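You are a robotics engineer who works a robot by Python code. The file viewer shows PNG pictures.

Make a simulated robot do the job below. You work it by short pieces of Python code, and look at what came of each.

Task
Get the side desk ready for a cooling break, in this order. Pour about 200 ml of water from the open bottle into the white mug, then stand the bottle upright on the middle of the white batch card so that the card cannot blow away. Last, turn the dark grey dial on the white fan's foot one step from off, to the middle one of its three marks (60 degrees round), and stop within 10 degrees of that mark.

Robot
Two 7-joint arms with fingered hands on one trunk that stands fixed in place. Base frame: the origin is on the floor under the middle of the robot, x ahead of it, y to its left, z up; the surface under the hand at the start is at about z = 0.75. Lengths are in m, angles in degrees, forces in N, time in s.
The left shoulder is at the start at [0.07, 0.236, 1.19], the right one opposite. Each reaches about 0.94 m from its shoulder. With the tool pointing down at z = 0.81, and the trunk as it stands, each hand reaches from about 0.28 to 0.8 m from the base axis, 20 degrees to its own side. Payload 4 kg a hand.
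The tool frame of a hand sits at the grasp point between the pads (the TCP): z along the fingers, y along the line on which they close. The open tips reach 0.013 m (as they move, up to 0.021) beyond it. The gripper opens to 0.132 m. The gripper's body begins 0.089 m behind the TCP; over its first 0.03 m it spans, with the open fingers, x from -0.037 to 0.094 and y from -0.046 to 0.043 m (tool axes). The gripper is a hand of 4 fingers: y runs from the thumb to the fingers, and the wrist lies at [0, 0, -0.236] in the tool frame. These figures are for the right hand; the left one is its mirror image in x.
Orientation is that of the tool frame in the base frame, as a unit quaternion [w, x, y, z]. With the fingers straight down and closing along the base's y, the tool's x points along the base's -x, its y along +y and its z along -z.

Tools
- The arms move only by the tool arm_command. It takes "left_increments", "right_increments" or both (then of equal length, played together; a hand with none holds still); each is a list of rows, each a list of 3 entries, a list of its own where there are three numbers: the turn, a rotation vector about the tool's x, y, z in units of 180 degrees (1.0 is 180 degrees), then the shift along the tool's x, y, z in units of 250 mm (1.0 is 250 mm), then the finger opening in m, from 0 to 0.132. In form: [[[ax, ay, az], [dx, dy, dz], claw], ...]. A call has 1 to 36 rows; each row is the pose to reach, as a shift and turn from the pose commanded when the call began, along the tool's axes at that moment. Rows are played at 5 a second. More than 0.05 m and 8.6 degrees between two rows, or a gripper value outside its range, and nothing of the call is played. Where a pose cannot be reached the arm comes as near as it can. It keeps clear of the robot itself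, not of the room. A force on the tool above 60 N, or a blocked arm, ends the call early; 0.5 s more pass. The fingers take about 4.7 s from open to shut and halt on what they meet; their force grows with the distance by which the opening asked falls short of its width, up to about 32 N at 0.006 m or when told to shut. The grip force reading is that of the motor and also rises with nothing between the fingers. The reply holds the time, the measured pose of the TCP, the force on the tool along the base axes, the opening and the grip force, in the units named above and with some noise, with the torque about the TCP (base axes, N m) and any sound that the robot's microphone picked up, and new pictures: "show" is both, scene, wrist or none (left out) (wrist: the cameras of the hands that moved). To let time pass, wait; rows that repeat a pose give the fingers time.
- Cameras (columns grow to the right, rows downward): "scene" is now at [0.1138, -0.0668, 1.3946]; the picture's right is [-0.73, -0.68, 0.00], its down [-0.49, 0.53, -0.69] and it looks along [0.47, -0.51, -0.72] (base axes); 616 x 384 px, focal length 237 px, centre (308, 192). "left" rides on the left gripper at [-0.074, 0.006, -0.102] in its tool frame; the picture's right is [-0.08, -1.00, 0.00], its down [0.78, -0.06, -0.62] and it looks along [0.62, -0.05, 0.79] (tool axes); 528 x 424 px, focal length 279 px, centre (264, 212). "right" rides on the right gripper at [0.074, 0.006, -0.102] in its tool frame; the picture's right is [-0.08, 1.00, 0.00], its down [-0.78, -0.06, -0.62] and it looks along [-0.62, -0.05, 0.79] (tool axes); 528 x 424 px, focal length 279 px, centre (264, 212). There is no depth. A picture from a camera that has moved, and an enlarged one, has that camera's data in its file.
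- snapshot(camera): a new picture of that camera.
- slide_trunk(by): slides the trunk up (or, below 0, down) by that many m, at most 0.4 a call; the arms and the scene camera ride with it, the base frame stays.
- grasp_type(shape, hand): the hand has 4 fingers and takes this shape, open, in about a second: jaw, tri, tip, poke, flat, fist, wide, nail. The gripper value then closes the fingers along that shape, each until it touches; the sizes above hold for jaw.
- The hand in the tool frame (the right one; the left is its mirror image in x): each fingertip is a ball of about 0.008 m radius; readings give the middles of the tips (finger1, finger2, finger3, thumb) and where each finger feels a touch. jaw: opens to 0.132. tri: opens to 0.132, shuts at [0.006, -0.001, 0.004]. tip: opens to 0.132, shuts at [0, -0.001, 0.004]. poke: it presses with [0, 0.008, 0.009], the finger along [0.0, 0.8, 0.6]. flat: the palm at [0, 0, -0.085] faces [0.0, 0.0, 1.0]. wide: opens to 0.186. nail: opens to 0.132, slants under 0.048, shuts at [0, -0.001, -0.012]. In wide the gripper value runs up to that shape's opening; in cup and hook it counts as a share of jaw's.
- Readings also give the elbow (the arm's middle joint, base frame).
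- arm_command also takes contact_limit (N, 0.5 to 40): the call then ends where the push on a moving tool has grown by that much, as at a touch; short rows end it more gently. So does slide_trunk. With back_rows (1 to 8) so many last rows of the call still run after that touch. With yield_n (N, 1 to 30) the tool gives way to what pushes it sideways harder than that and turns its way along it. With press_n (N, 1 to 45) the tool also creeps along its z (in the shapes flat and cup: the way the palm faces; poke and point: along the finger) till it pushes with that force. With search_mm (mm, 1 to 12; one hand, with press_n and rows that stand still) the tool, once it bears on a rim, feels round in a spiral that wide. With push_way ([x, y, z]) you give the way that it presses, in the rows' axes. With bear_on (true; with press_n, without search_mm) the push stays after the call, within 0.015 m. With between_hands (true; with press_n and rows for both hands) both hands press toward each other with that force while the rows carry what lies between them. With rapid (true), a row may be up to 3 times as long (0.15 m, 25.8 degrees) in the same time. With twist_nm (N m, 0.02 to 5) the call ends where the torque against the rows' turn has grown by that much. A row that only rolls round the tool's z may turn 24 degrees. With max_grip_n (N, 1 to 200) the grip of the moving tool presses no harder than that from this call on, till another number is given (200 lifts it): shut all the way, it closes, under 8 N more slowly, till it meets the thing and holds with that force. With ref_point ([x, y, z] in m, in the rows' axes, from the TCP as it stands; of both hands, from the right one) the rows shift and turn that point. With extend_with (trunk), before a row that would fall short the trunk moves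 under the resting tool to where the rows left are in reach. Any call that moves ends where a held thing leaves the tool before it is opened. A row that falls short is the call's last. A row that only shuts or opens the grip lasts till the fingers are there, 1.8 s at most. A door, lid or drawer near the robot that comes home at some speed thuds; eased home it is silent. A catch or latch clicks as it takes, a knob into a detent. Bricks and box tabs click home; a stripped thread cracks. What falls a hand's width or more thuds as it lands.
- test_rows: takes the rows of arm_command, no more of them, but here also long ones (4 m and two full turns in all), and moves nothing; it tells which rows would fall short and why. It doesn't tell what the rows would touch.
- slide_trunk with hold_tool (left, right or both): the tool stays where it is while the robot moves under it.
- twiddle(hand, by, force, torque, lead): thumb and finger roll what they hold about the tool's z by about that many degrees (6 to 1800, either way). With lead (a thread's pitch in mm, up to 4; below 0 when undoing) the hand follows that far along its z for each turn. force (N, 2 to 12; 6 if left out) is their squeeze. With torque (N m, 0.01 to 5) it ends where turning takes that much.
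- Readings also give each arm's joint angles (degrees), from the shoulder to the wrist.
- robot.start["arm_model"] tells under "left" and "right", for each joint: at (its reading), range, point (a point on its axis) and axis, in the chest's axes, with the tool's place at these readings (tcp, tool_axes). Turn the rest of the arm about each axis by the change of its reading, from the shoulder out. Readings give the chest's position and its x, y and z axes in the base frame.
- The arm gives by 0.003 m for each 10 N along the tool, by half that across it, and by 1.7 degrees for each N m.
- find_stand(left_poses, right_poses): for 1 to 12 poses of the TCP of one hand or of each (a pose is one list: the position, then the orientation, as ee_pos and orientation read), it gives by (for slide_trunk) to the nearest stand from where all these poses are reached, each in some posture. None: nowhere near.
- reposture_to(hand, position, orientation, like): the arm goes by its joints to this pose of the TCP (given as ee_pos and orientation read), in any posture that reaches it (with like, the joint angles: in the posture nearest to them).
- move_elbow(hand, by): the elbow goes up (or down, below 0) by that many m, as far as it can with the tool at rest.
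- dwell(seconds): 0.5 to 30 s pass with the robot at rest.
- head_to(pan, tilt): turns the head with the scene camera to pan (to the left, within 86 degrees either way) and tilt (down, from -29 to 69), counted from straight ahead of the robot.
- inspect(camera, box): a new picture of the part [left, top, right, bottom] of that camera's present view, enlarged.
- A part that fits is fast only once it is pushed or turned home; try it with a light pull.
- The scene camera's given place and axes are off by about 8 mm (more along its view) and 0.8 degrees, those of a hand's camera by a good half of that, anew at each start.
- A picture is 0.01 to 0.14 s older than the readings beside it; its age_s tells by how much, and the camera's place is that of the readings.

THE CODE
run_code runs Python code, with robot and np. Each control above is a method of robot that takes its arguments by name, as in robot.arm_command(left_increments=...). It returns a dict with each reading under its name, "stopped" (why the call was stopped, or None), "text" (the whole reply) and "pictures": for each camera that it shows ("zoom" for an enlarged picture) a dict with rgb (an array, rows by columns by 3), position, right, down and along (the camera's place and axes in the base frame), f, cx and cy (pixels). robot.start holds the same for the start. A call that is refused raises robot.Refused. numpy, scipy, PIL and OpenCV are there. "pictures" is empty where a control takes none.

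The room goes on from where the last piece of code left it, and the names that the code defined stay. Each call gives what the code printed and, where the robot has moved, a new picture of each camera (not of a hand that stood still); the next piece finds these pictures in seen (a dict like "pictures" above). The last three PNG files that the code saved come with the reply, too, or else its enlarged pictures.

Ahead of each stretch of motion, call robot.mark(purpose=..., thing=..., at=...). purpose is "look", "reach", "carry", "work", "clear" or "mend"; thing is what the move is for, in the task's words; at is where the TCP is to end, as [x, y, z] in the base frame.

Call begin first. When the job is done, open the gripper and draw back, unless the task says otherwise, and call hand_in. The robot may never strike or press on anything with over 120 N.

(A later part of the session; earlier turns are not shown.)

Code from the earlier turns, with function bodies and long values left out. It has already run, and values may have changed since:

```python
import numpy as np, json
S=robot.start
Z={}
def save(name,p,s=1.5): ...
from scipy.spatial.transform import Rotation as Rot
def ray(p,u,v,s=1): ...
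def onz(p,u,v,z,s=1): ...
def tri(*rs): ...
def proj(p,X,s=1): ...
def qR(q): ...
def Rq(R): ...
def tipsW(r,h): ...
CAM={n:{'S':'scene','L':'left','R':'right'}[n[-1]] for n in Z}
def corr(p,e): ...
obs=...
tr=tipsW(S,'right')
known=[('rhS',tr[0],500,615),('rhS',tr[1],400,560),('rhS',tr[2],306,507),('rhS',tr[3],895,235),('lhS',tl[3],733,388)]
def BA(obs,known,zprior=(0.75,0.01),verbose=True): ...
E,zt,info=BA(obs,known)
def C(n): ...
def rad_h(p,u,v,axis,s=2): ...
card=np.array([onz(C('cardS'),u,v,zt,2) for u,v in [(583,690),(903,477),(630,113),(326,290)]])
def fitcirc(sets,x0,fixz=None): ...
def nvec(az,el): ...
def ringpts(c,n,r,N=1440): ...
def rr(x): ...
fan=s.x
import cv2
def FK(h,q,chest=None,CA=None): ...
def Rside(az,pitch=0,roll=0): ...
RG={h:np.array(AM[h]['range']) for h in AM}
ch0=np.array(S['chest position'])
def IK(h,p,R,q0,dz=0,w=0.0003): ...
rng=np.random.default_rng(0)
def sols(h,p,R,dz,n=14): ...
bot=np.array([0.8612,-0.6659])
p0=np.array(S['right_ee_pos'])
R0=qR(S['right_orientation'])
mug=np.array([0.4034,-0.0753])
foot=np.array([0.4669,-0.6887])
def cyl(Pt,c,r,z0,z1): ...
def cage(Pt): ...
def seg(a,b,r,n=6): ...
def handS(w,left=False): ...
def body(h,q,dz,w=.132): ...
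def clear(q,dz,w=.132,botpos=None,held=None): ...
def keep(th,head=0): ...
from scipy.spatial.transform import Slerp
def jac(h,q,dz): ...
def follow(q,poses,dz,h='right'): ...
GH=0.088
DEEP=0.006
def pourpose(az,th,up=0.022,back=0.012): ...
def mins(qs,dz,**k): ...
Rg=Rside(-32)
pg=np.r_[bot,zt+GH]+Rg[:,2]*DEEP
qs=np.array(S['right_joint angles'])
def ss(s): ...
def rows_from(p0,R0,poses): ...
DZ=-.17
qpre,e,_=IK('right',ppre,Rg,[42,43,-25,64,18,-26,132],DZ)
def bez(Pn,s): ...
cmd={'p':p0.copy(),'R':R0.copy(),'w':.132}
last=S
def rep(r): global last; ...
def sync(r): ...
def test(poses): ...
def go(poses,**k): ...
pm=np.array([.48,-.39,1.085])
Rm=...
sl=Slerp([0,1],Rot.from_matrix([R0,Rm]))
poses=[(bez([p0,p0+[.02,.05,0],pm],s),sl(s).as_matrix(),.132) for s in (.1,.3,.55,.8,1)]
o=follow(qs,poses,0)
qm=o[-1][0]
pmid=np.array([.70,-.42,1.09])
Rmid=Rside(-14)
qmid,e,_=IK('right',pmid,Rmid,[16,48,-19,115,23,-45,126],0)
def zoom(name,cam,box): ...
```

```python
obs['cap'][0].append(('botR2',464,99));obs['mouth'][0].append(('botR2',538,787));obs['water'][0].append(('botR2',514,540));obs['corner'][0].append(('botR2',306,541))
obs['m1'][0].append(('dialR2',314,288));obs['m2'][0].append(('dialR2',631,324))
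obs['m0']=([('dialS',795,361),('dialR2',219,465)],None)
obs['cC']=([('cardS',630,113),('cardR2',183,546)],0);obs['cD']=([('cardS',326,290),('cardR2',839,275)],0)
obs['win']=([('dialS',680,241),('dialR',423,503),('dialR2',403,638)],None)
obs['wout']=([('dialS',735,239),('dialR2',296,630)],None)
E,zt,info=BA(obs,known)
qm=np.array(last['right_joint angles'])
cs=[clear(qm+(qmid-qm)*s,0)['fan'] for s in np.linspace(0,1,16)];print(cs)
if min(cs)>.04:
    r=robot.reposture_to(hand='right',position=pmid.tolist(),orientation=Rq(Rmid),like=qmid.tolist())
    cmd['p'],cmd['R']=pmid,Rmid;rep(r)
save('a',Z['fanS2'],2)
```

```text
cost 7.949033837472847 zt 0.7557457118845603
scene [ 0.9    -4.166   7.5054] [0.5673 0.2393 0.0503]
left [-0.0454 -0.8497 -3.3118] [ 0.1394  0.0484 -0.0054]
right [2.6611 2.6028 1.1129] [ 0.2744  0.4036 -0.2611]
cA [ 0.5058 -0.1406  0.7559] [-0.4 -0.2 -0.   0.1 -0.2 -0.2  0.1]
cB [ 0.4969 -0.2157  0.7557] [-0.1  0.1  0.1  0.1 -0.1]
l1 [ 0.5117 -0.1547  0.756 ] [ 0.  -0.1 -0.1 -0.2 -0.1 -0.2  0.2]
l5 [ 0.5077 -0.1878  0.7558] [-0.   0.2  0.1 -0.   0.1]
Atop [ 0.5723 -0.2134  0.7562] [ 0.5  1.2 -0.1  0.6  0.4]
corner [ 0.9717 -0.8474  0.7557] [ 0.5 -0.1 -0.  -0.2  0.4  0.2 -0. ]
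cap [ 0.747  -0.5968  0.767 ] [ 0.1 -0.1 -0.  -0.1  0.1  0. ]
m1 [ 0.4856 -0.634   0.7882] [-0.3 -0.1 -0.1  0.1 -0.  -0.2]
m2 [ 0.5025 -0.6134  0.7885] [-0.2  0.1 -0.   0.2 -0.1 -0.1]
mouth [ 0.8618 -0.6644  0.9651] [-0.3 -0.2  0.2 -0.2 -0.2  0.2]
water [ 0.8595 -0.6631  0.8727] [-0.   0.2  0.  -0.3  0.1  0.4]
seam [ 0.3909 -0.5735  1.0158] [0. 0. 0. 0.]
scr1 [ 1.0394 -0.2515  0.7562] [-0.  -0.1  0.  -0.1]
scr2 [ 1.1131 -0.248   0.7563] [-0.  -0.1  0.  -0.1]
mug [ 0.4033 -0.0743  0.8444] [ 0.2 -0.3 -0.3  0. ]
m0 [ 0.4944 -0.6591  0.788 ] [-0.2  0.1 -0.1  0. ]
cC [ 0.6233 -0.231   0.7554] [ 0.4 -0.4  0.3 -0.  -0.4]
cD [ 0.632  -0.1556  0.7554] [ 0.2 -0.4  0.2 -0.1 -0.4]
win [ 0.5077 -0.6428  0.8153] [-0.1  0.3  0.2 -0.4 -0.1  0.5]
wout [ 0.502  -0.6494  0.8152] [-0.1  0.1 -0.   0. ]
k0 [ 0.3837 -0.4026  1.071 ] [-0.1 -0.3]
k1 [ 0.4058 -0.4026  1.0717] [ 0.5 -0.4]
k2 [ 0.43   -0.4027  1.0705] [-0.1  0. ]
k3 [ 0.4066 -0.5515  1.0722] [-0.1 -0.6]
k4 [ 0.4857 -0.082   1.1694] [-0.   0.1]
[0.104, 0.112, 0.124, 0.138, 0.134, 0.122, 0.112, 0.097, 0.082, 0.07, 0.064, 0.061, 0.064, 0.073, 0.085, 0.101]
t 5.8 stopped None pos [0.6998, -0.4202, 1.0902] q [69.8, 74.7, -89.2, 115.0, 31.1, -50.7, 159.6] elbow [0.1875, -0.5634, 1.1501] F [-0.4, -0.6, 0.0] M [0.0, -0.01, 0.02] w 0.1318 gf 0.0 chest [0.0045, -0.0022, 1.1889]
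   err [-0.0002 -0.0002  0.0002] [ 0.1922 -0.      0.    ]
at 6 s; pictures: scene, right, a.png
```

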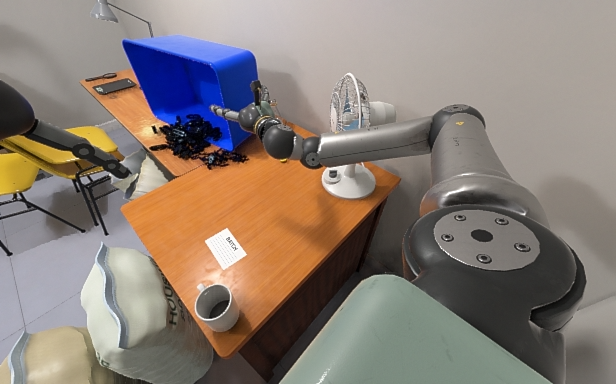

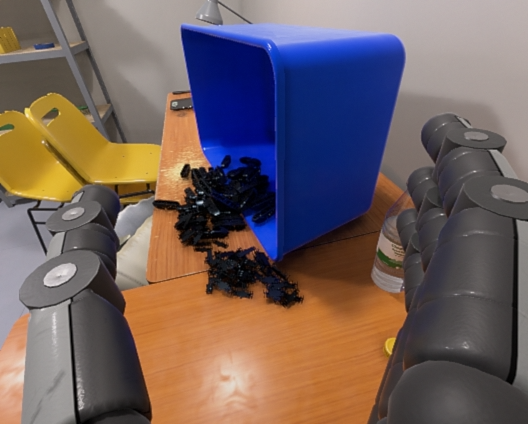

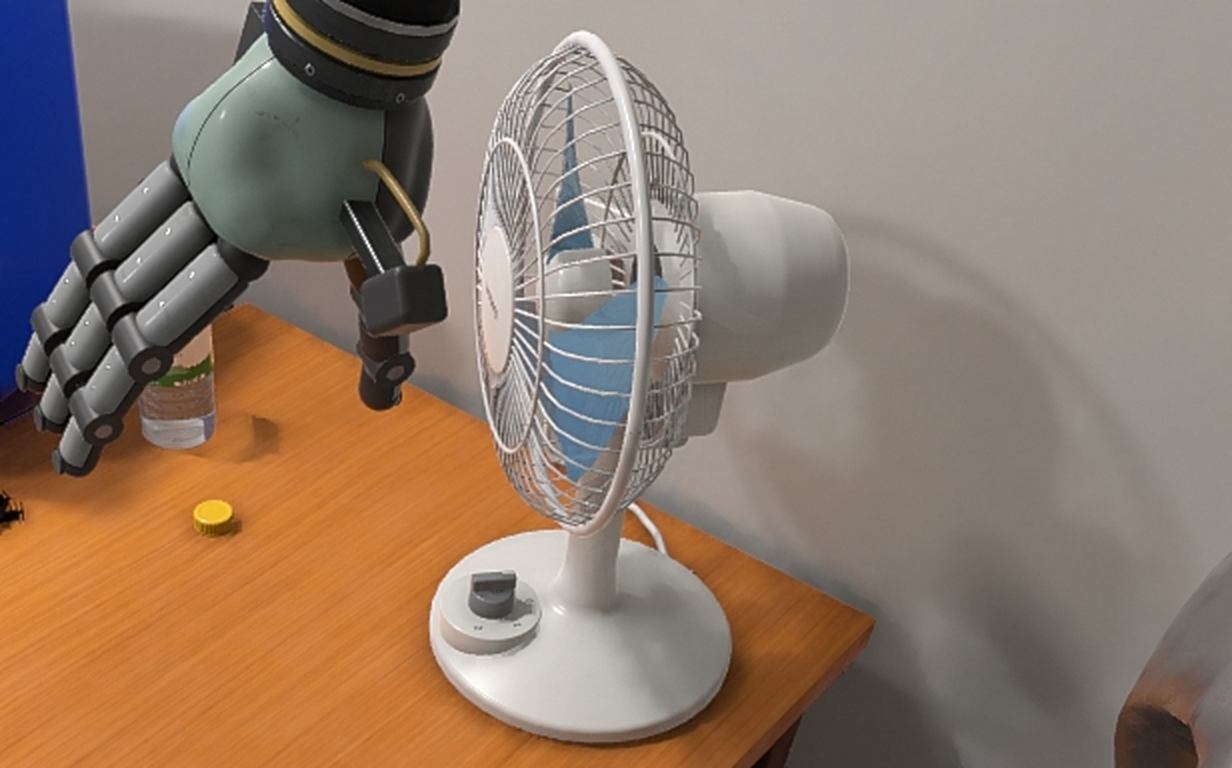

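```python
q=np.array(last['right_joint angles']);print(clear(q,0),[clear(q,d)['fan'] for d in(-.05,-.1,-.17)],clear(q,DZ))
print('linear path was',[clear(qm+(q-qm)*s,0)['fan'] for s in np.linspace(0,1,11)])
zoom('fanS3','scene',[305,68,405,205])
save('a',(Z['fanS3']['rgb']//2+Z['fanS2']['rgb']//2),2)
zoom('armS','scene',[200,60,540,260]);im=cv2.resize(Z['armS']['rgb'],None,fx=2,fy=2)
H,A,t,R,pts=body('right',q,0);pc=C('armS')
for s_ in A:
    u,v=proj(pc,s_[:3],2);d=(s_[:3]-pc['position'])@pc['along'];cv2.circle(im,(int(u),int(v)),int(2*pc['f']*s_[3]/d),(255,0,0),1)
save('b',im,1)
bot=np.array([0.8604,-0.6636]);pg=np.r_[bot,zt+GH]+Rg[:,2]*DEEP;ppre=pg-Rg[:,2]*.07+[0,0,.012]
pa=pmid+[0,0,DZ]
poses=[(bez([pa,ppre-Rg[:,2]*.06+[0,0,.005],ppre],s),Rside(-14-18*s),.132) for s in np.linspace(0,1,11)[1:]]+[(pg,Rg,.132)]
o=follow(q,poses,DZ)
for qq,e in o:print(np.round(qq),round(e,4),FK('right',qq,ch0+[0,0,DZ])[2][3],clear(qq,DZ,botpos=bot))
print(test([(p-[0,0,DZ],R,w) for p,R,w in poses]))
```

```text
{'fan': 0.076, 'foot': 0.285, 'desk': 0.261, 'mug': 0.304, 'left': 0.234} [0.067, 0.066, 0.08] {'fan': 0.08, 'foot': 0.161, 'desk': 0.091, 'mug': 0.215, 'left': 0.234}
linear path was [0.104, 0.093, 0.093, 0.09, 0.081, 0.071, 0.062, 0.054, 0.06, 0.069, 0.076]
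[ 69.  74. -89. 109.  30. -48. 163.] 0.0 [ 0.1847 -0.5622  0.9773] {'fan': 0.069, 'foot': 0.137, 'desk': 0.081, 'mug': 0.241, 'bot': 0.171, 'left': 0.264}
[ 69.  74. -89. 104.  29. -45. 165.] 0.0 [ 0.1862 -0.5615  0.9757] {'fan': 0.059, 'foot': 0.117, 'desk': 0.074, 'mug': 0.265, 'bot': 0.146, 'left': 0.29}
[ 68.  73. -89.  99.  28. -43. 167.] 0.0 [ 0.1905 -0.5595  0.9732] {'fan': 0.048, 'foot': 0.098, 'desk': 0.067, 'mug': 0.288, 'bot': 0.124, 'left': 0.314}
[ 68.  72. -89.  94.  27. -41. 169.] 0.0 [ 0.1971 -0.5565  0.9699] {'fan': 0.04, 'foot': 0.082, 'desk': 0.061, 'mug': 0.308, 'bot': 0.106, 'left': 0.335}
[ 68.  70. -89.  89.  26. -40. 171.] 0.0 [ 0.2054 -0.5524  0.9662] {'fan': 0.033, 'foot': 0.069, 'desk': 0.055, 'mug': 0.326, 'bot': 0.091, 'left': 0.353}
[ 65.  68. -86.  84.  25. -39. 171.] 0.0 [ 0.2137 -0.547   0.9575] {'fan': 0.03, 'foot': 0.058, 'desk': 0.05, 'mug': 0.323, 'bot': 0.08, 'left': 0.369}
[ 64.  66. -83.  79.  24. -38. 171.] 0.0 [ 0.2233 -0.5405  0.9491] {'fan': 0.028, 'foot': 0.051, 'desk': 0.045, 'mug': 0.319, 'bot': 0.071, 'left': 0.376}
[ 63.  63. -81.  75.  24. -37. 171.] 0.0001 [ 0.2344 -0.5331  0.9429] {'fan': 0.027, 'foot': 0.048, 'desk': 0.042, 'mug': 0.315, 'bot': 0.064, 'left': 0.372}
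[ 63.  61. -80.  70.  23. -37. 171.] 0.0 [ 0.2464 -0.5245  0.9376] {'fan': 0.028, 'foot': 0.047, 'desk': 0.039, 'mug': 0.31, 'bot': 0.057, 'left': 0.368}
[ 64.  58. -80.  66.  22. -37. 171.] 0.0 [ 0.2592 -0.5151  0.9336] {'fan': 0.032, 'foot': 0.051, 'desk': 0.038, 'mug': 0.305, 'bot': 0.052, 'left': 0.363}
[ 67.  41. -75.  32.  18. -19. 171.] 0.0001 [ 0.3297 -0.4431  0.9171] {'fan': 0.065, 'foot': 0.059, 'desk': 0.028, 'mug': 0.256, 'bot': 0.03, 'left': 0.312}
every row is in reach
at 6 s; pictures: scene, a.png, b.png
```

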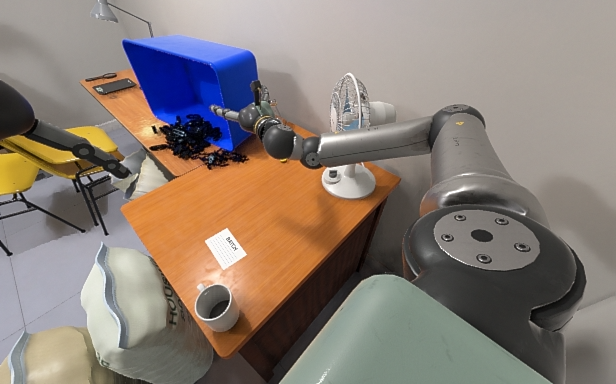

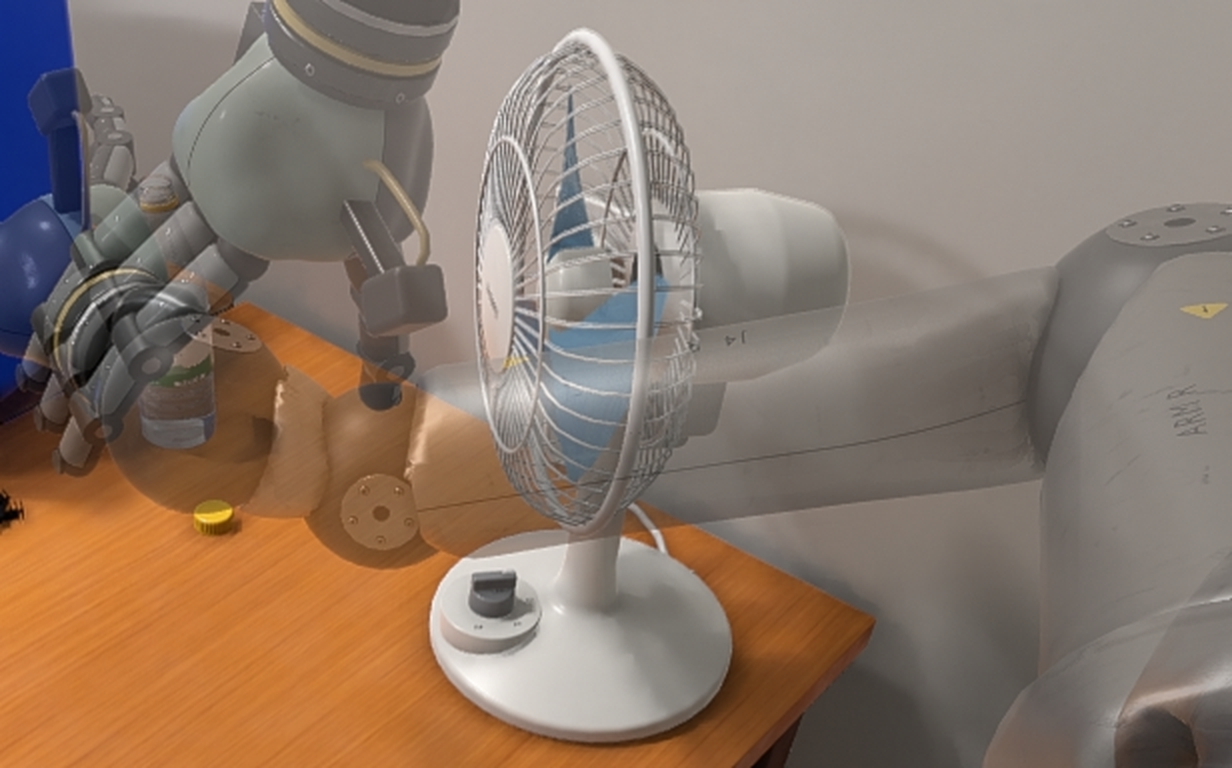

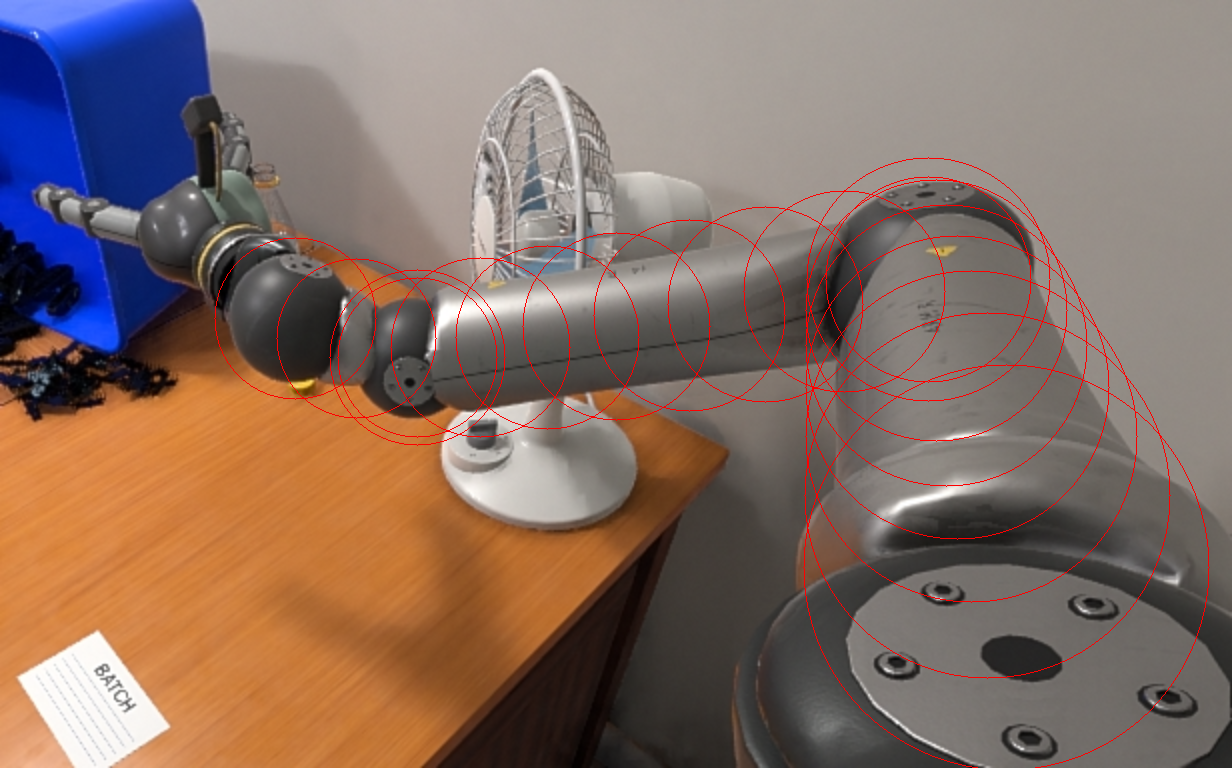

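```python
robot.mark(purpose='reach',thing='open bottle',at=pg.tolist())
r=robot.slide_trunk(by=DZ);cmd['p']=cmd['p']+[0,0,DZ];rep(r)
if not r['stopped'] and np.linalg.norm(np.array(r['right_ee_pos'])-cmd['p'])<.006:
    pa=cmd['p'].copy()
    poses=[(bez([pa,ppre-Rg[:,2]*.06+[0,0,.005],ppre],s),Rside(-14-18*s),.132) for s in (.05,.15,.28,.42,.56,.7,.83,.94,1)]
    r=go(poses)
```

```text
t 8.4 stopped None pos [0.6999, -0.4205, 0.9208] q [70.2, 74.8, -89.7, 115.0, 31.0, -50.7, 159.8] elbow [0.1836, -0.5621, 0.979] F [-0.5, 0.4, -0.4] M [0.0, 0.01, 0.04] w 0.1318 gf 0.0 chest [0.0035, -0.0017, 1.0197]
   err [-0.0001 -0.0005  0.0008] [-0.0491 -0.0099  0.0804]
t 11.3 stopped None pos [0.8067, -0.63, 0.8561] q [57.5, 57.8, -68.9, 67.5, 22.4, -35.9, 164.5] elbow [0.25, -0.5146, 0.9156] F [0.5, -0.2, -0.1] M [-0.01, 0.01, 0.01] w 0.1318 gf 0.0 chest [0.0026, -0.002, 1.0214]
   err [ 0.0006 -0.0003  0.0004] [ 0.0758 -0.2227  0.189 ]
    ["right joints allow a turn about the tool's z of: [210.0, -360.0]"]
at 11 s; pictures: scene, right, left
```

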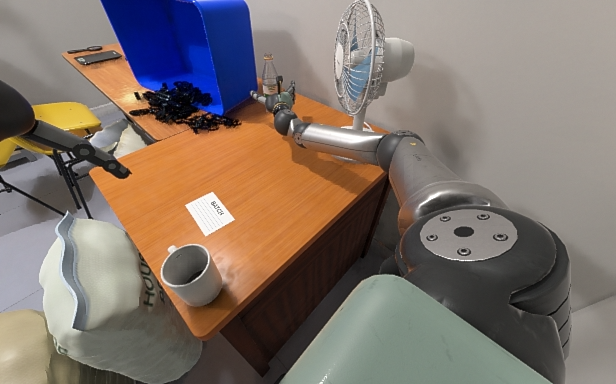

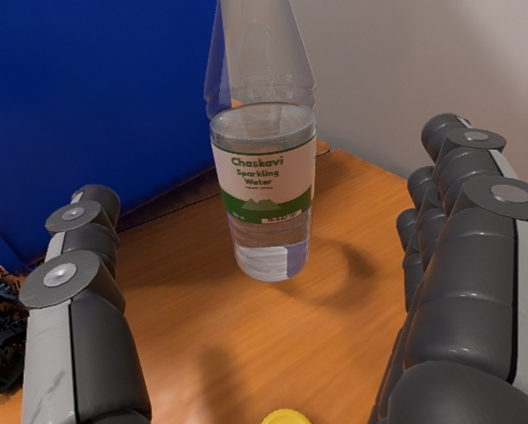

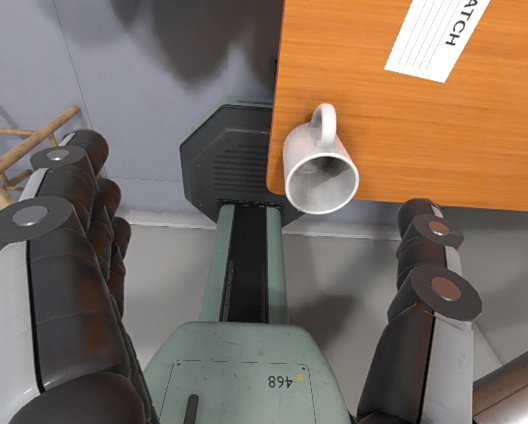

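```python
def overlay(n,circs,fn_,s=2,N=48):
    im=cv2.resize(Z[n]['rgb'],None,fx=s,fy=s,interpolation=cv2.INTER_CUBIC)
    t=np.linspace(0,2*np.pi,N)
    for c,z,r in circs:
        for u,v in proj(C(n),np.c_[c[0]+r*np.cos(t),c[1]+r*np.sin(t),np.full(N,z)],s): cv2.circle(im,(int(u),int(v)),1,(255,0,0),-1)
    save(fn_,im,1)
zoom('botR3','right',[150,60,380,295]);overlay('botR3',[(bot,zt+.002,.03),(bot,zt+.117,.0315)],'a')
zoom('mugL2','left',[260,100,390,220]);overlay('mugL2',[(mug,.8473,.0359),(mug,.7596,.034)],'b')
save('c',zoom('cardL2','left',[375,0,495,95]),2)
print(proj(C('cardL2'),np.array([info[k][0] for k in('cA','cB')]),2))
```

```text
[[ 91.5381 604.7195]
 [622.5935 727.0908]]
at 11 s; pictures: a.png, b.png, c.png
```

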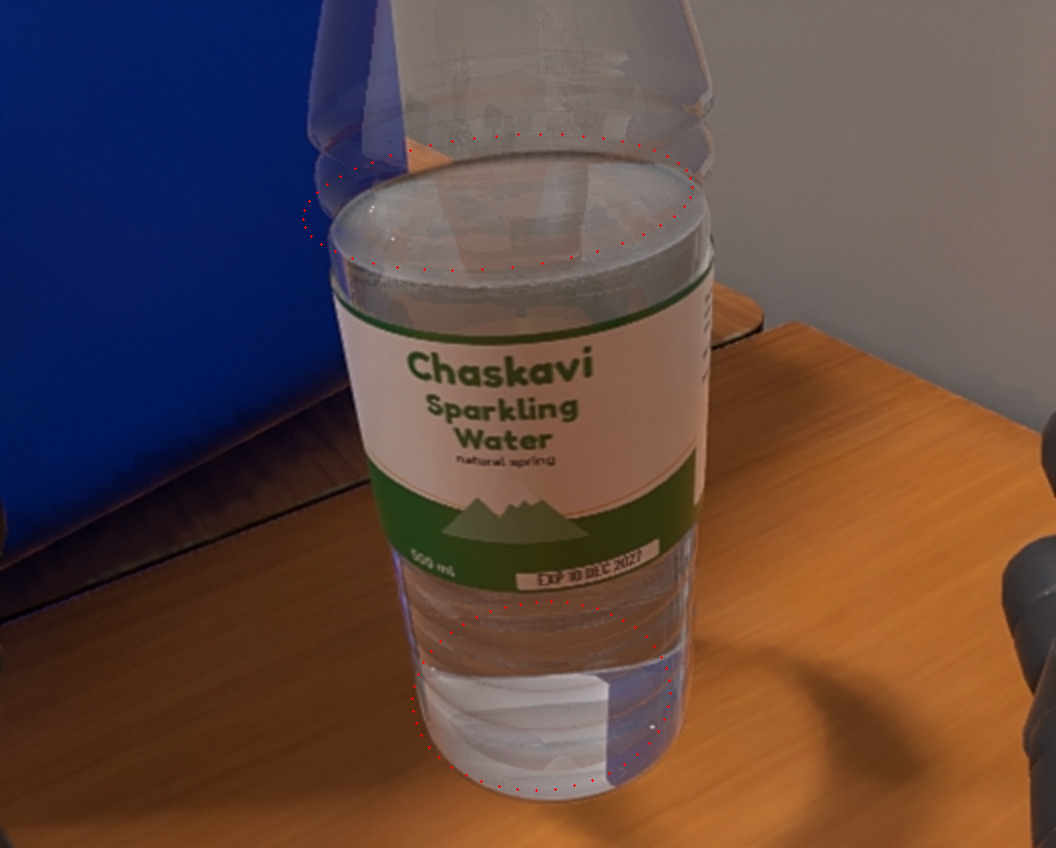

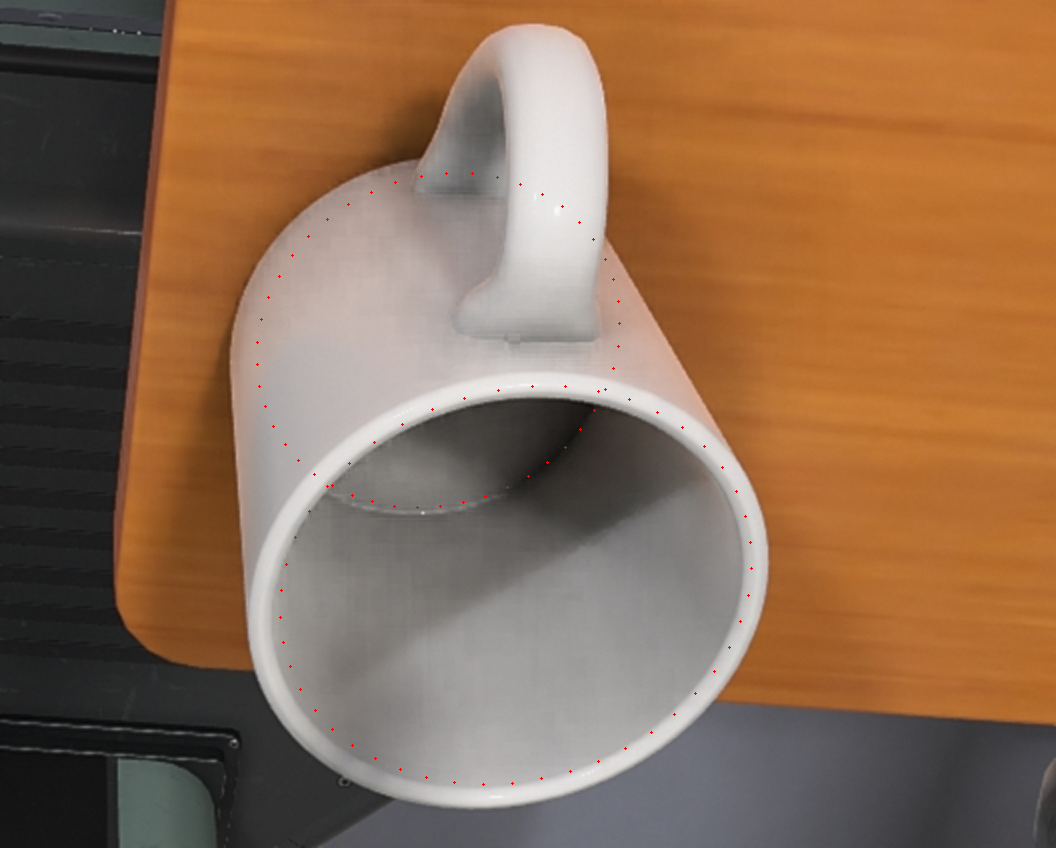

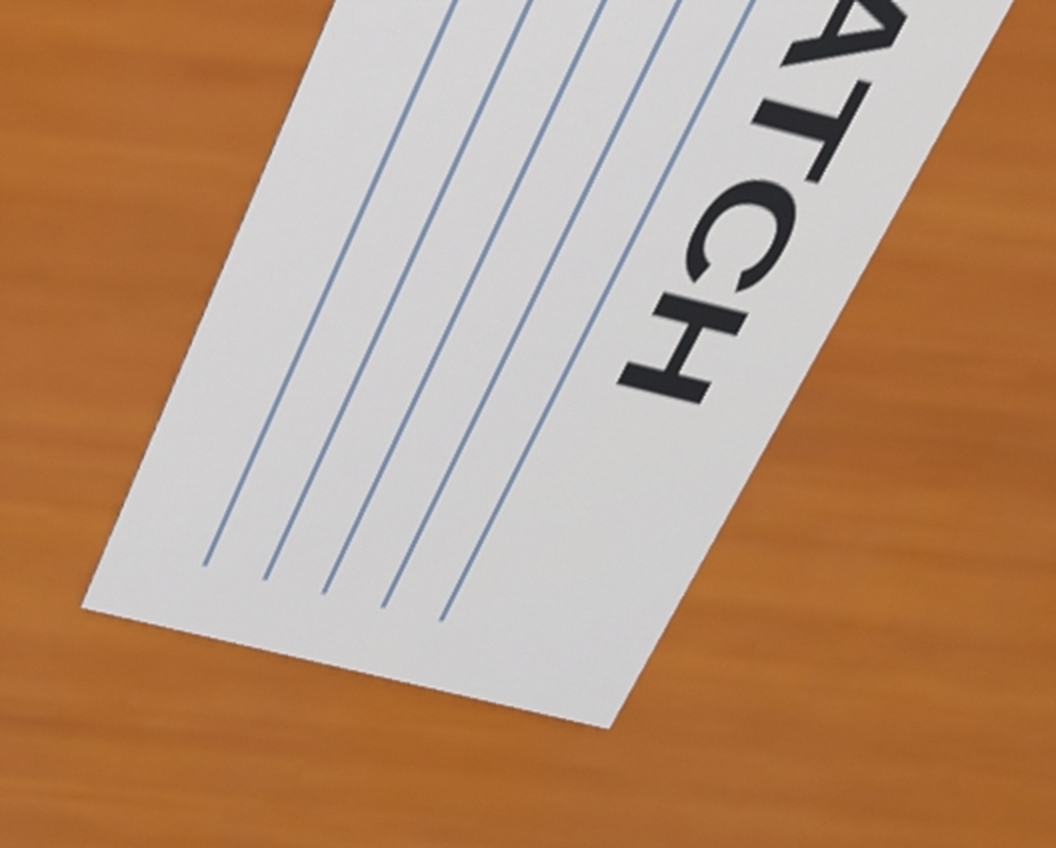

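```python
obs['water'][0].append(('botR3',519,211));obs['corner'][0].append(('botR3',800,321))
obs['cA'][0].append(('cardL2',81,607));obs['cB'][0].append(('cardL2',609,729));obs['l1'][0].append(('cardL2',205,567));obs['l5'][0].append(('cardL2',441,622))
print(proj(C('cardR'),tr[0],2),proj(C('fanR'),tr[3],2),proj(Z['cardR'],tr[0],2),proj(Z['fanR'],tr[3],2))
E,zt,info=BA(obs,known)
print(proj(C('cardR'),tr[0],2),proj(C('fanR'),tr[3],2))
wat=[(C('botR3'),[(332,232),(380,186),(470,160),(570,153),(660,165),(702,195),(660,246),(580,273),(470,286),(380,274)],2),(C('botR'),[(405,425),(450,473),(530,490),(590,475),(610,445),(560,395),(490,380)],2),(C('botS'),[(517,360),(560,325),(610,316),(665,326),(688,352),(650,388),(590,399),(540,388)],2)]
print('water',fitcirc(wat,[.86,-.66,.87,.03]))
print('base',fitcirc([(C('botR3'),[(425,730),(470,780),(555,801),(630,785),(680,735)],2)],[.86,-.66,.76,.03],fixz=zt+.002))
rimS=[(C('mugS'),[(375,400),(640,128),(791,270),(530,546)],2),(C('mugL'),[(328,590),(550,383),(744,560),(520,783)],2),(C('mugL2'),[(272,610),(540,397),(743,565),(490,785)],2)]
print('rim in',fitcirc(rimS,[.4,-.07,.84,.04]))
print('floor',fitcirc([(C('mugS'),[(531,530),(555,440),(620,365),(700,322),(780,318)],2),(C('mugL'),[(355,538),(410,577),(475,592),(560,570),(630,505),(655,430)],2),(C('mugL2'),[(335,492),(422,513),(505,494),(560,452),(592,410)],2)],[.4,-.07,.76,.04]))
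```

```text
[392.7323 367.3799] [349.6376 651.3551] [471.7375 416.717 ] [383.3596 668.9936]
cost 10.479565285314914 zt 0.751236274324726
scene [-0.4572 -5.5104  7.6603] [ 0.42    0.4053 -0.0705]
left [ 0.5926 -2.6947 -6.7383] [-0.0618 -0.0376 -0.1567]
right [1.0877 2.7834 3.5535] [ 0.4474  0.318  -0.2868]
cA [ 0.5069 -0.1414  0.7512] [-0.4 -0.1 -0.   0.1 -0.  -0.2  0.1 -0.1 -0.1]
cB [ 0.498  -0.2171  0.7512] [-0.  -0.1 -0.1  0.1  0.1 -0.1 -0. ]
l1 [ 0.5128 -0.1556  0.7514] [ 0.1 -0.1 -0.1  0.1  0.  -0.2  0.  -0.2  0.2]
l5 [ 0.5089 -0.1889  0.7513] [ 0.   0.1 -0.1  0.1  0.1 -0.1  0. ]
Atop [ 0.5737 -0.2146  0.7516] [ 0.6  1.1 -0.1  0.7  0.4]
corner [ 0.9727 -0.8507  0.7514] [ 0.7 -0.2  0.  -0.6 -0.1  0.5 -0.4  0.   0.2]
cap [ 0.7485 -0.5997  0.7625] [ 0.1 -0.1 -0.  -0.2  0.1  0.1]
m1 [ 0.486  -0.6365  0.7853] [-0.4 -0.1 -0.1 -0.1 -0.   0. ]
m2 [ 0.5029 -0.616   0.7855] [-0.3  0.   0.  -0.1 -0.1  0.1]
mouth [ 0.8643 -0.6673  0.9611] [-0.2 -0.1  0.1 -0.3 -0.1  0.3]
water [ 0.8621 -0.6663  0.8682] [-0.   0.3 -0.  -0.4  0.2  0.5 -0.  -0. ]
seam [ 0.3916 -0.5749  1.0147] [-0. -0. -0. -0.]
scr1 [ 1.0429 -0.2531  0.7499] [-0.  -0.1  0.  -0.1]
scr2 [ 1.1169 -0.2497  0.7498] [-0.1 -0.2  0.  -0.2]
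mug [ 0.4038 -0.0745  0.8419] [ 0.2 -0.3 -0.3  0. ]
m0 [ 0.4948 -0.6618  0.785 ] [-0.3  0.2 -0.1  0.1]
cC [ 0.6245 -0.2322  0.7509] [ 0.4 -0.3  0.3  0.  -0.3]
cD [ 0.6332 -0.1565  0.7509] [ 0.3 -0.3  0.3 -0.  -0.3]
win [ 0.5082 -0.6453  0.8124] [-0.2  0.3  0.3 -0.6 -0.1  0.7]
wout [ 0.5024 -0.6519  0.8124] [-0.2  0.1 -0.1  0. ]
k0 [ 0.3837 -0.4026  1.071 ] [-0.1 -0.3]
k1 [ 0.4058 -0.4026  1.0717] [ 0.5 -0.4]
k2 [ 0.43   -0.4027  1.0705] [-0.1 -0.1]
k3 [ 0.4066 -0.5515  1.0722] [-0.1 -0.6]
k4 [ 0.4857 -0.082   1.1694] [-0.3 -0.1]
[481.1062 353.9347] [352.8754 652.1825]
water (array([ 0.8626, -0.6663,  0.8684,  0.0303]), np.float64(0.0016461653148197898))
base (array([ 0.8627, -0.6664,  0.76  ,  0.0315]), np.float64(0.0004603848303398189))
rim in (array([ 0.403 , -0.075 ,  0.8459,  0.036 ]), np.float64(0.0005706321848513302))
floor (array([ 0.4028, -0.075 ,  0.7591,  0.0337]), np.float64(0.00048747984802774424))
at 11 s; pictures: none, as the robot has not moved
```

```python
bot=np.array([0.8626,-0.6663]);mug=np.array([.403,-.075]);rimz=.846;cardc=np.mean([info[k][0] for k in('cA','cB','cC','cD')],0)[:2]
GH=.084;DEEP=.004
pg=np.r_[bot,zt+GH]+Rg[:,2]*DEEP+Rg[:,1]*.0005
pa=cmd['p'].copy()
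poses=[(pa+(pg-pa)*s,Rg,w) for s,w in zip((.1,.28,.5,.7,.86,.96,1),(.127,.121,.115,.109,.103,.097,.091))]+[(pg,Rg,.07),(pg,Rg,.05)]
t_=test(poses);print(t_,pg,cardc)
if t_.startswith('every'):
    robot.mark(purpose='reach',thing='open bottle',at=pg.tolist())
    r=go(poses,max_grip_n=16);print(r['text'])
```

```text
every row is in reach [ 0.8657 -0.6688  0.8352] [ 0.5657 -0.1868]
t 16.3 stopped None pos [0.8671, -0.6689, 0.8349] q [58.8, 38.6, -48.5, 33.6, 18.0, -13.2, 149.6] elbow [0.3284, -0.4315, 0.8899] F [1.5, 1.2, -0.2] M [0.05, -0.03, -0.04] w 0.0534 gf 16.0 chest [0.0031, -0.002, 1.0219]
   err [ 0.0014 -0.0001 -0.0003] [ 0.0758 -0.2227  0.189 ]
    ['right_mean force: [0.41, 0.06, -0.26]', 'right_touch: [[0.0232, 0.029, 0.0038], [0.0005, 0.0292, 0.004], [-0.0233, 0.029, 0.0035], [-0.0006, -0.0311, -0.0009]]', "right joints allow a turn about the tool's z of: [220.0, -360.0]"]
t: 16.3
left_ee_pos: [0.4849, -0.0048, 1.001]
left_orientation: [0.0, 0.001, 1.0, 0.0]
left_force: [0.6, 0.0, -0.3]
left_mean force: [-0.25, 0.04, 0.07]
left_moment: [0.01, -0.02, -0.01]
left_width: 0.1316
left_gripper_force: 0.1
left_shape: jaw
left_fingertips: [[-0.0226, 0.0745, 0.0044], [0.0001, 0.0741, 0.0049], [0.0231, 0.074, 0.0049], [-0.0002, -0.0764, 0.0042]]
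left_joint angles: [144.3, 3.7, -114.5, 85.4, -76.7, 55.3, -103.8]
left_elbow: [0.2839, 0.2304, 1.2951]
right_ee_pos: [0.8671, -0.6689, 0.8349]
right_orientation: [0.193, 0.681, -0.196, 0.679]
right_force: [1.5, 1.2, -0.2]
right_mean force: [0.41, 0.06, -0.26]
right_moment: [0.05, -0.03, -0.04]
right_width: 0.0534
right_gripper_force: 16.0
right_shape: jaw
right_fingertips: [[0.0224, 0.0346, 0.0051], [-0.0001, 0.0341, 0.0049], [-0.0231, 0.0341, 0.0045], [0.0012, -0.0371, 0.0026]]
right_touch: [[0.0232, 0.029, 0.0038], [0.0005, 0.0292, 0.004], [-0.0233, 0.029, 0.0035], [-0.0006, -0.0311, -0.0009]]
right_joint angles: [58.8, 38.6, -48.5, 33.6, 18.0, -13.2, 149.6]
right_elbow: [0.3284, -0.4315, 0.8899]
right joints allow a turn about the tool's z of: [220.0, -360.0]
trunk travel left (down, up): [-0.499, 0.441]
chest position: [0.0031, -0.002, 1.0219]
chest axes: [[1.0, 0.0001, -0.004], [0.0, 1.0, 0.002], [0.004, -0.002, 1.0]]
head pan, tilt: [-46.9, 45.9]
at 16 s; pictures: scene, right
```

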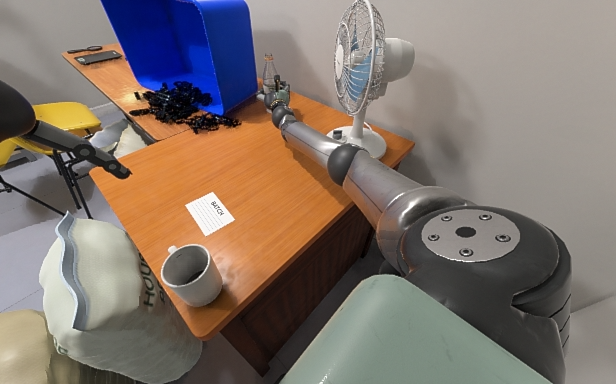

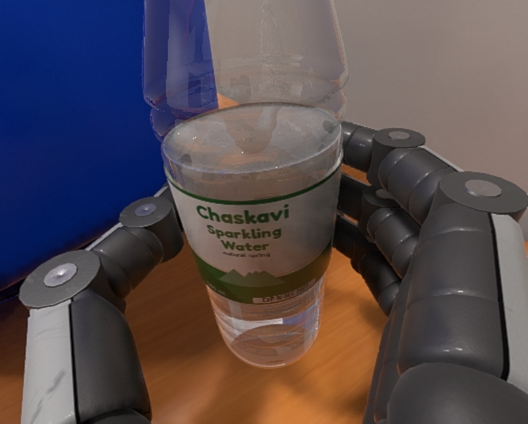

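```python
Z['held0']=seen['right'];CAM['held0']='right';held0=dict(last)
dial=np.array([0.5117,-0.6413]);fc=fan[:3]+[.001,-.0015,-.002];foot=foot+[.001,-.0015]
def body(h,q,dz,w=.132):
    t,R,pts=FK(h,q,ch0+[0,0,dz]);H=handS(w,h=='left');H=np.r_[H,[[0,-.025,-.11,.033]]];H=np.c_[t+H[:,:3]@R.T,H[:,3]]
    A=np.array(seg(pts[2],pts[3],.058,7)+seg(pts[3],pts[4],.042,8)+seg(pts[4],pts[5],.043,3))
    return H,A,t,R,pts
def Rdial(lean,laz,yaz):
    z=-nvec(laz,90-lean);b=nvec(yaz+90,0)   # b: along the bar
    y=np.cross(z,b);y/=np.linalg.norm(y)
    if y@nvec(yaz,0)<0:y=-y
    return np.stack([np.cross(y,z),y,z],1)
pd=np.r_[dial,.81]
def handclear(p,R,w=.012):
    H=np.r_[handS(w),[[0,-.025,-.11,.033],[0,0,-.236,.043]]];return round(float((cage(p+H[:,:3]@R.T)-H[:,3]).min()),3)
for lean in(20,25,30,35,40):
  for l0,l1 in((50,50),(80,50),(80,20),(60,30)):
    print(lean,l0,l1,[[ (handclear(pd,Rdial(lean,l,y)),round(np.degrees(np.arcsin(Rdial(lean,l,y)[2,1])))) for l,y in((l0,y0),(l1,y0-60))] for y0 in(-39.5,140.5)])
```

```text
20 50 50 [[(-0.028, 0), (-0.025, 17)], [(-0.064, 0), (-0.027, -17)]]
20 80 50 [[(-0.034, 10), (-0.025, 17)], [(-0.055, -10), (-0.027, -17)]]
20 80 20 [[(-0.034, 10), (-0.029, 10)], [(-0.055, -10), (-0.029, -10)]]
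20 60 30 [[(-0.028, 3), (-0.027, 13)], [(-0.063, -3), (-0.027, -13)]]
25 50 50 [[(-0.015, 0), (-0.016, 22)], [(-0.062, 0), (-0.017, -22)]]
25 80 50 [[(-0.022, 13), (-0.016, 22)], [(-0.062, -13), (-0.017, -22)]]
25 80 20 [[(-0.022, 13), (-0.021, 13)], [(-0.062, -13), (-0.021, -13)]]
25 60 30 [[(-0.016, 4), (-0.018, 17)], [(-0.062, -4), (-0.018, -17)]]
30 50 50 [[(-0.002, 0), (-0.007, 26)], [(-0.052, 0), (-0.008, -26)]]
30 80 50 [[(-0.011, 16), (-0.007, 26)], [(-0.054, -16), (-0.008, -26)]]
30 80 20 [[(-0.011, 16), (-0.012, 16)], [(-0.054, -16), (-0.012, -16)]]
30 60 30 [[(-0.003, 5), (-0.009, 20)], [(-0.052, -5), (-0.009, -20)]]
35 50 50 [[(0.01, 0), (0.001, 31)], [(-0.04, 0), (0.002, -31)]]
35 80 50 [[(0.0, 19), (0.001, 31)], [(-0.044, -19), (0.002, -31)]]
35 80 20 [[(0.0, 19), (-0.004, 19)], [(-0.044, -19), (-0.004, -19)]]
35 60 30 [[(0.009, 7), (-0.002, 24)], [(-0.041, -7), (-0.0, -24)]]
40 50 50 [[(0.023, 0), (0.007, 36)], [(-0.029, 0), (0.011, -36)]]
40 80 50 [[(0.011, 22), (0.007, 36)], [(-0.033, -22), (0.011, -36)]]
40 80 20 [[(0.011, 22), (0.002, 22)], [(-0.033, -22), (0.005, -22)]]
40 60 30 [[(0.02, 8), (0.004, 28)], [(-0.03, -8), (0.009, -28)]]
at 16 s; pictures: none, as the robot has not moved
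```

```python
def Rk(lean,waz):
    z=-nvec(waz,90-lean);y=nvec(waz-90,0);return np.stack([np.cross(y,z),y,z],1)
def kpose(lean,waz,h=.794):
    R=Rk(lean,waz);return np.r_[dial,h]-R@[0,-.001,.0045],R
print(Rk(55,110))
for lean in(45,50,55,60,65):
    o=[]
    for waz in(130,120,110,100,70,50):
        p,R=kpose(lean,waz);o.append(handclear(p,R,.05))
    H=handS(.05);W=p+H[:,:3]@R.T
    print(lean,o,'cam above desk',round((W[:,2]-H[:,3])[-4:].min()-zt,3))
import time;t0=time.time()
for dz in(-.17,-.1,0):
  for lean,w0 in((55,115),):
    p,R=kpose(lean,w0-60);seenq=[]
    for i in range(14):
        q_,e,er=IK('right',p,R,rng.uniform(RG['right'][:,0],RG['right'][:,1]),dz,1e-5)
        if e<.002 and er<1 and all(np.abs(q_-x).max()>12 for x in seenq):
            seenq.append(q_)
            o=follow(q_,[kpose(lean,w) for w in np.linspace(w0-60,w0,7)],dz)
            print(dz,'end',np.round(q_),'start',np.round(o[-1][0]),round(max(e for _,e in o),3),FK('right',o[-1][0],ch0+[0,0,dz])[2][3],{k:v for k,v in mins([q for q,e in o],dz,w=.03).items() if k in('fan','desk')})
print(time.time()-t0)
```

```text
[[-0.1962  0.9397  0.2802]
 [ 0.539   0.342  -0.7698]
 [-0.8192  0.     -0.5736]]
45 [-0.01, -0.001, 0.007, 0.015, 0.034, 0.04] cam above desk 0.044
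50 [-0.002, 0.007, 0.016, 0.024, 0.043, 0.045] cam above desk 0.033
55 [0.007, 0.015, 0.024, 0.033, 0.052, 0.05] cam above desk 0.021
60 [0.016, 0.023, 0.033, 0.042, 0.057, 0.052] cam above desk 0.009
65 [0.025, 0.032, 0.041, 0.05, 0.058, 0.053] cam above desk -0.003
-0.17 end [  95.   -6.  105.   66.   40.   57. -138.] start [  51.  -15.   51.  111.   63.  -35. -171.] 0.0 [ 0.3481 -0.1673  0.8236] {'fan': 0.02, 'desk': 0.013}
-0.17 end [106.   0. 142.  67. -32.  58. 171.] start [125.  -5. 140. 115.  -9. -19. 145.] 0.0 [ 0.3694 -0.2281  1.1983] {'fan': 0.02, 'desk': 0.013}
-0.17 end [ 103.   -5.  126.   70.   -0.   60. -167.] start [  51.  -15.   51.  111.   63.  -35. -171.] 0.001 [ 0.3481 -0.1673  0.8236] {'fan': 0.02, 'desk': 0.013}
-0.1 end [ 77.   5.  76.  38.  83.  36. -96.] start [  42.  -17.   54.  108.   52.  -36. -156.] 0.0 [ 0.311  -0.1585  0.8522] {'fan': 0.02, 'desk': 0.013}
0 end [ 63.  16. 146.   3. -66.  80. 145.] start [ 54.  13. 146.   3. -46.  43. 143.] 0.175 [ 0.3233 -0.3335  0.9732] {'fan': 0.051, 'desk': -0.076}
0 end [  47.   37.  -51.   44.   43. -112.   -9.] start [ -3.  45. -10.  98.  43. -73. -48.] 0.0 [ 0.0865 -0.4775  0.94  ] {'fan': 0.02, 'desk': 0.013}
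0 end [ 62.  31. -33.  16. -70. -99.  88.] start [ 29.  73. -50.  98. -50. -71.  63.] 0.002 [ 0.1477 -0.5607  1.0905] {'fan': 0.02, 'desk': 0.012}
0 end [ 59.  18. -39.   6.  70. -87. -39.] start [ -1.  38.  -6.  97.  52. -70. -64.] 0.012 [ 0.0943 -0.4467  0.9143] {'fan': 0.02, 'desk': 0.013}
0 end [  43.   39.  -41.   51.   22. -112.    8.] start [ -5.  54. -11. 100.  21. -76. -21.] 0.0 [ 0.0799 -0.5119  0.978 ] {'fan': 0.02, 'desk': 0.013}
11.14938235282898
at 16 s; pictures: none, as the robot has not moved
```

```python
for dz in(-.1,-.05,0,.04):
  for lean,w0 in((50,115),(50,122),(55,115),(55,125)):
    p,R=kpose(lean,w0)
    q_,e,er=IK('right',p,R,[-5,54,-11,100,21,-76,-21],dz,1e-4)
    o=follow(q_,[kpose(lean,w) for w in np.linspace(w0,w0-64,9)],dz)
    print(dz,lean,w0,'start',np.round(q_),'end',np.round(o[-1][0]),round(max(e for _,e in o),3),{k:v for k,v in mins([q for q,e in o],dz,w=.03).items() if k in('fan','desk')})
```

```text
-0.1 50 115 start [ -2.  44.   9. 109.  14. -89. -39.] end [  37.   45.  -22.   69.    2. -114.   13.] 0.066 {'fan': 0.011, 'desk': -0.006}
-0.1 50 122 start [ -3.  36.  19. 112.   6. -83. -46.] end [  34.   47.  -22.   75.    6. -114.    8.] 0.053 {'fan': 0.005, 'desk': 0.0}
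-0.1 55 115 start [ -5.  52.   3. 110.  17. -86. -31.] end [  41.   46.  -31.   66.    6. -114.   13.] 0.069 {'fan': 0.02, 'desk': -0.004}
-0.1 55 125 start [-10.  40.  18. 113.   4. -77. -39.] end [  33.   49.  -26.   78.    4. -114.   10.] 0.051 {'fan': 0.01, 'desk': 0.0}
-0.05 50 115 start [ -5.  44.   6. 105.  13. -83. -33.] end [  44.   39.  -25.   54.   -1. -114.   23.] 0.017 {'fan': 0.011, 'desk': 0.006}
-0.05 50 122 start [ -8.  39.  15. 108.   4. -77. -37.] end [  37.   42.  -24.   64.    2. -114.   17.] 0.012 {'fan': 0.005, 'desk': 0.007}
-0.05 55 115 start [ -7.  53.  -3. 106.  19. -81. -25.] end [  45.   39.  -30.   51.   -4. -114.   27.] 0.02 {'fan': 0.02, 'desk': 0.003}
-0.05 55 125 start [-14.  46.  11. 109.   6. -71. -30.] end [  37.   43.  -29.   65.   -1. -114.   20.] 0.011 {'fan': 0.01, 'desk': 0.007}
0 50 115 start [ -6.  46.   0. 100.  14. -77. -27.] end [  43.   38.  -35.   49.   22. -112.    7.] 0.0 {'fan': 0.011, 'desk': 0.014}
0 50 122 start [-10.  42.   8. 103.   4. -71. -28.] end [  38.   41.  -34.   58.   21. -111.    6.] 0.0 {'fan': 0.005, 'desk': 0.014}
0 55 115 start [ -5.  54. -11. 100.  21. -76. -21.] end [  46.   36.  -42.   44.   24. -112.    7.] 0.0 {'fan': 0.02, 'desk': 0.013}
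0 55 125 start [-15.  50.   2. 104.  10. -66. -23.] end [  39.   42.  -42.   58.   24. -111.    4.] 0.0 {'fan': 0.01, 'desk': 0.013}
0.04 50 115 start [ -5.  46.  -5.  96.  15. -73. -23.] end [  44.   33.  -35.   39.   25. -105.    6.] 0.0 {'fan': 0.011, 'desk': 0.014}
0.04 50 122 start [-10.  45.   2.  98.   7. -67. -23.] end [  38.   37.  -35.   51.   25. -105.    4.] 0.0 {'fan': 0.005, 'desk': 0.014}
0.04 55 115 start [ -3.  53. -17.  95.  24. -72. -19.] end [  48.   30.  -42.   31.   28. -103.    6.] 0.0 {'fan': 0.02, 'desk': 0.013}
0.04 55 125 start [-13.  52.  -6.  98.  15. -62. -20.] end [  40.   37.  -44.   49.   32. -105.   -0.] 0.0 {'fan': 0.01, 'desk': 0.013}
at 16 s; pictures: none, as the robot has not moved
```

```python
q=np.array(last['right_joint angles']);DZ2=.03
DEEP=.003
held=np.array(seg([-GH+.03,0,-DEEP],[.135-GH,0,-DEEP],.032,6)+seg([.16-GH,0,-DEEP],[.2-GH,0,-DEEP],.016,3))
lipT=np.array([0.2105-GH,-0.012,-DEEP])
print([clear(q,d,.055)['fan'] for d in np.linspace(DZ,DZ2,6)])
pa=pg+[0,0,DZ2-DZ]
for AZ in(20,30,40):
    pp,_=pourpose(AZ,65,up=.04,back=.02)
    N=24;sv=ss(np.linspace(0,1,N+1)[1:])
    poses=[(bez([pa,[.84,-.42,1.02],[.66,-.25,.92],pp],s),Rside(-32+(AZ+32)*min(1,s*1.15),0,-65*ss(np.clip((s-.55)/.45,0,1))),.05) for s in sv]+[pourpose(AZ,91)+(.05,)]
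    o=follow(q,poses,DZ2)
    print(AZ,pp,np.round(o[-1][0]),[clear(qq,DZ2,.055)['fan'] for qq,e in o[::2]],mins([qq for qq,e in o],DZ2,w=.055,held=held))
```

```text
[0.092, 0.074, 0.063, 0.055, 0.052, 0.054]
20 [ 0.4536 -0.2053  0.8434] [  8.  64. -82. 123.  62.  -0.  33.] [0.06, 0.055, 0.054, 0.06, 0.075, 0.098, 0.128, 0.16, 0.188, 0.209, 0.223, 0.232, 0.228] {'fan': 0.054, 'foot': 0.215, 'desk': 0.037, 'mug': 0.018, 'left': 0.223}
30 [ 0.4755 -0.1945  0.8434] [ 13.  68. -80. 119.  50.   5.  41.] [0.06, 0.053, 0.05, 0.054, 0.065, 0.084, 0.111, 0.139, 0.164, 0.186, 0.211, 0.218, 0.216] {'fan': 0.05, 'foot': 0.209, 'desk': 0.037, 'mug': 0.018, 'left': 0.223}
40 [ 0.4951 -0.1801  0.8434] [ 20.  69. -79. 114.  39.  12.  48.] [0.06, 0.051, 0.045, 0.047, 0.055, 0.072, 0.093, 0.116, 0.136, 0.155, 0.181, 0.193, 0.187] {'fan': 0.045, 'foot': 0.198, 'desk': 0.037, 'mug': 0.018, 'left': 0.222}
at 16 s; pictures: none, as the robot has not moved
```

```python
AZ=32
robot.mark(purpose='carry',thing='open bottle',at=pourpose(AZ,65,up=.04,back=.02)[0].tolist())
r=robot.slide_trunk(by=DZ2-DZ);cmd['p']=cmd['p']+[0,0,DZ2-DZ];rep(r);print(r['right_fingertips'])
rl=r
zoom('botS4','scene',[235,75,315,160])
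def botoverlay(n,r,fn_,off=np.array([0,-.001,-DEEP])):
    im=cv2.resize(Z[n]['rgb'],None,fx=2,fy=2,interpolation=cv2.INTER_CUBIC);t=np.linspace(0,2*np.pi,30)
    p=np.array(r['right_ee_pos']);R=qR(r['right_orientation'])
    for h,rad in((.002,.031),(.117,.031),(.2105,.0123)):
        X=np.c_[np.full(30,h-GH),rad*np.cos(t),rad*np.sin(t)]+off
        for u,v in proj(C(n),p+X@R.T,2):
            if abs(u)<5000 and abs(v)<5000:cv2.circle(im,(int(u),int(v)),1,(255,0,0),-1)
    save(fn_,im,1)
botoverlay('botS4',r,'a')
```

```text
t 19.2 stopped None pos [0.8665, -0.6707, 1.0342] q [58.8, 38.9, -48.9, 33.9, 18.1, -13.4, 150.0] elbow [0.3259, -0.4347, 1.0897] F [0.8, 0.9, -4.0] M [0.0, -0.02, -0.02] w 0.0534 gf 16.5 chest [0.0048, -0.0034, 1.2186]
   err [ 0.0008 -0.0019 -0.001 ] [-0.1023 -0.3007  0.1667]
    ['right_touch: [[0.0233, 0.0295, 0.0036], [-0.0006, 0.029, 0.0035], [-0.0234, 0.029, 0.0049], [0.0002, -0.0304, -0.001]]']
[[0.0224, 0.0346, 0.0051], [-0.0001, 0.0341, 0.0049], [-0.0231, 0.0341, 0.0045], [0.001, -0.0351, 0.0025]]
at 19 s; pictures: scene, right, left, a.png
```

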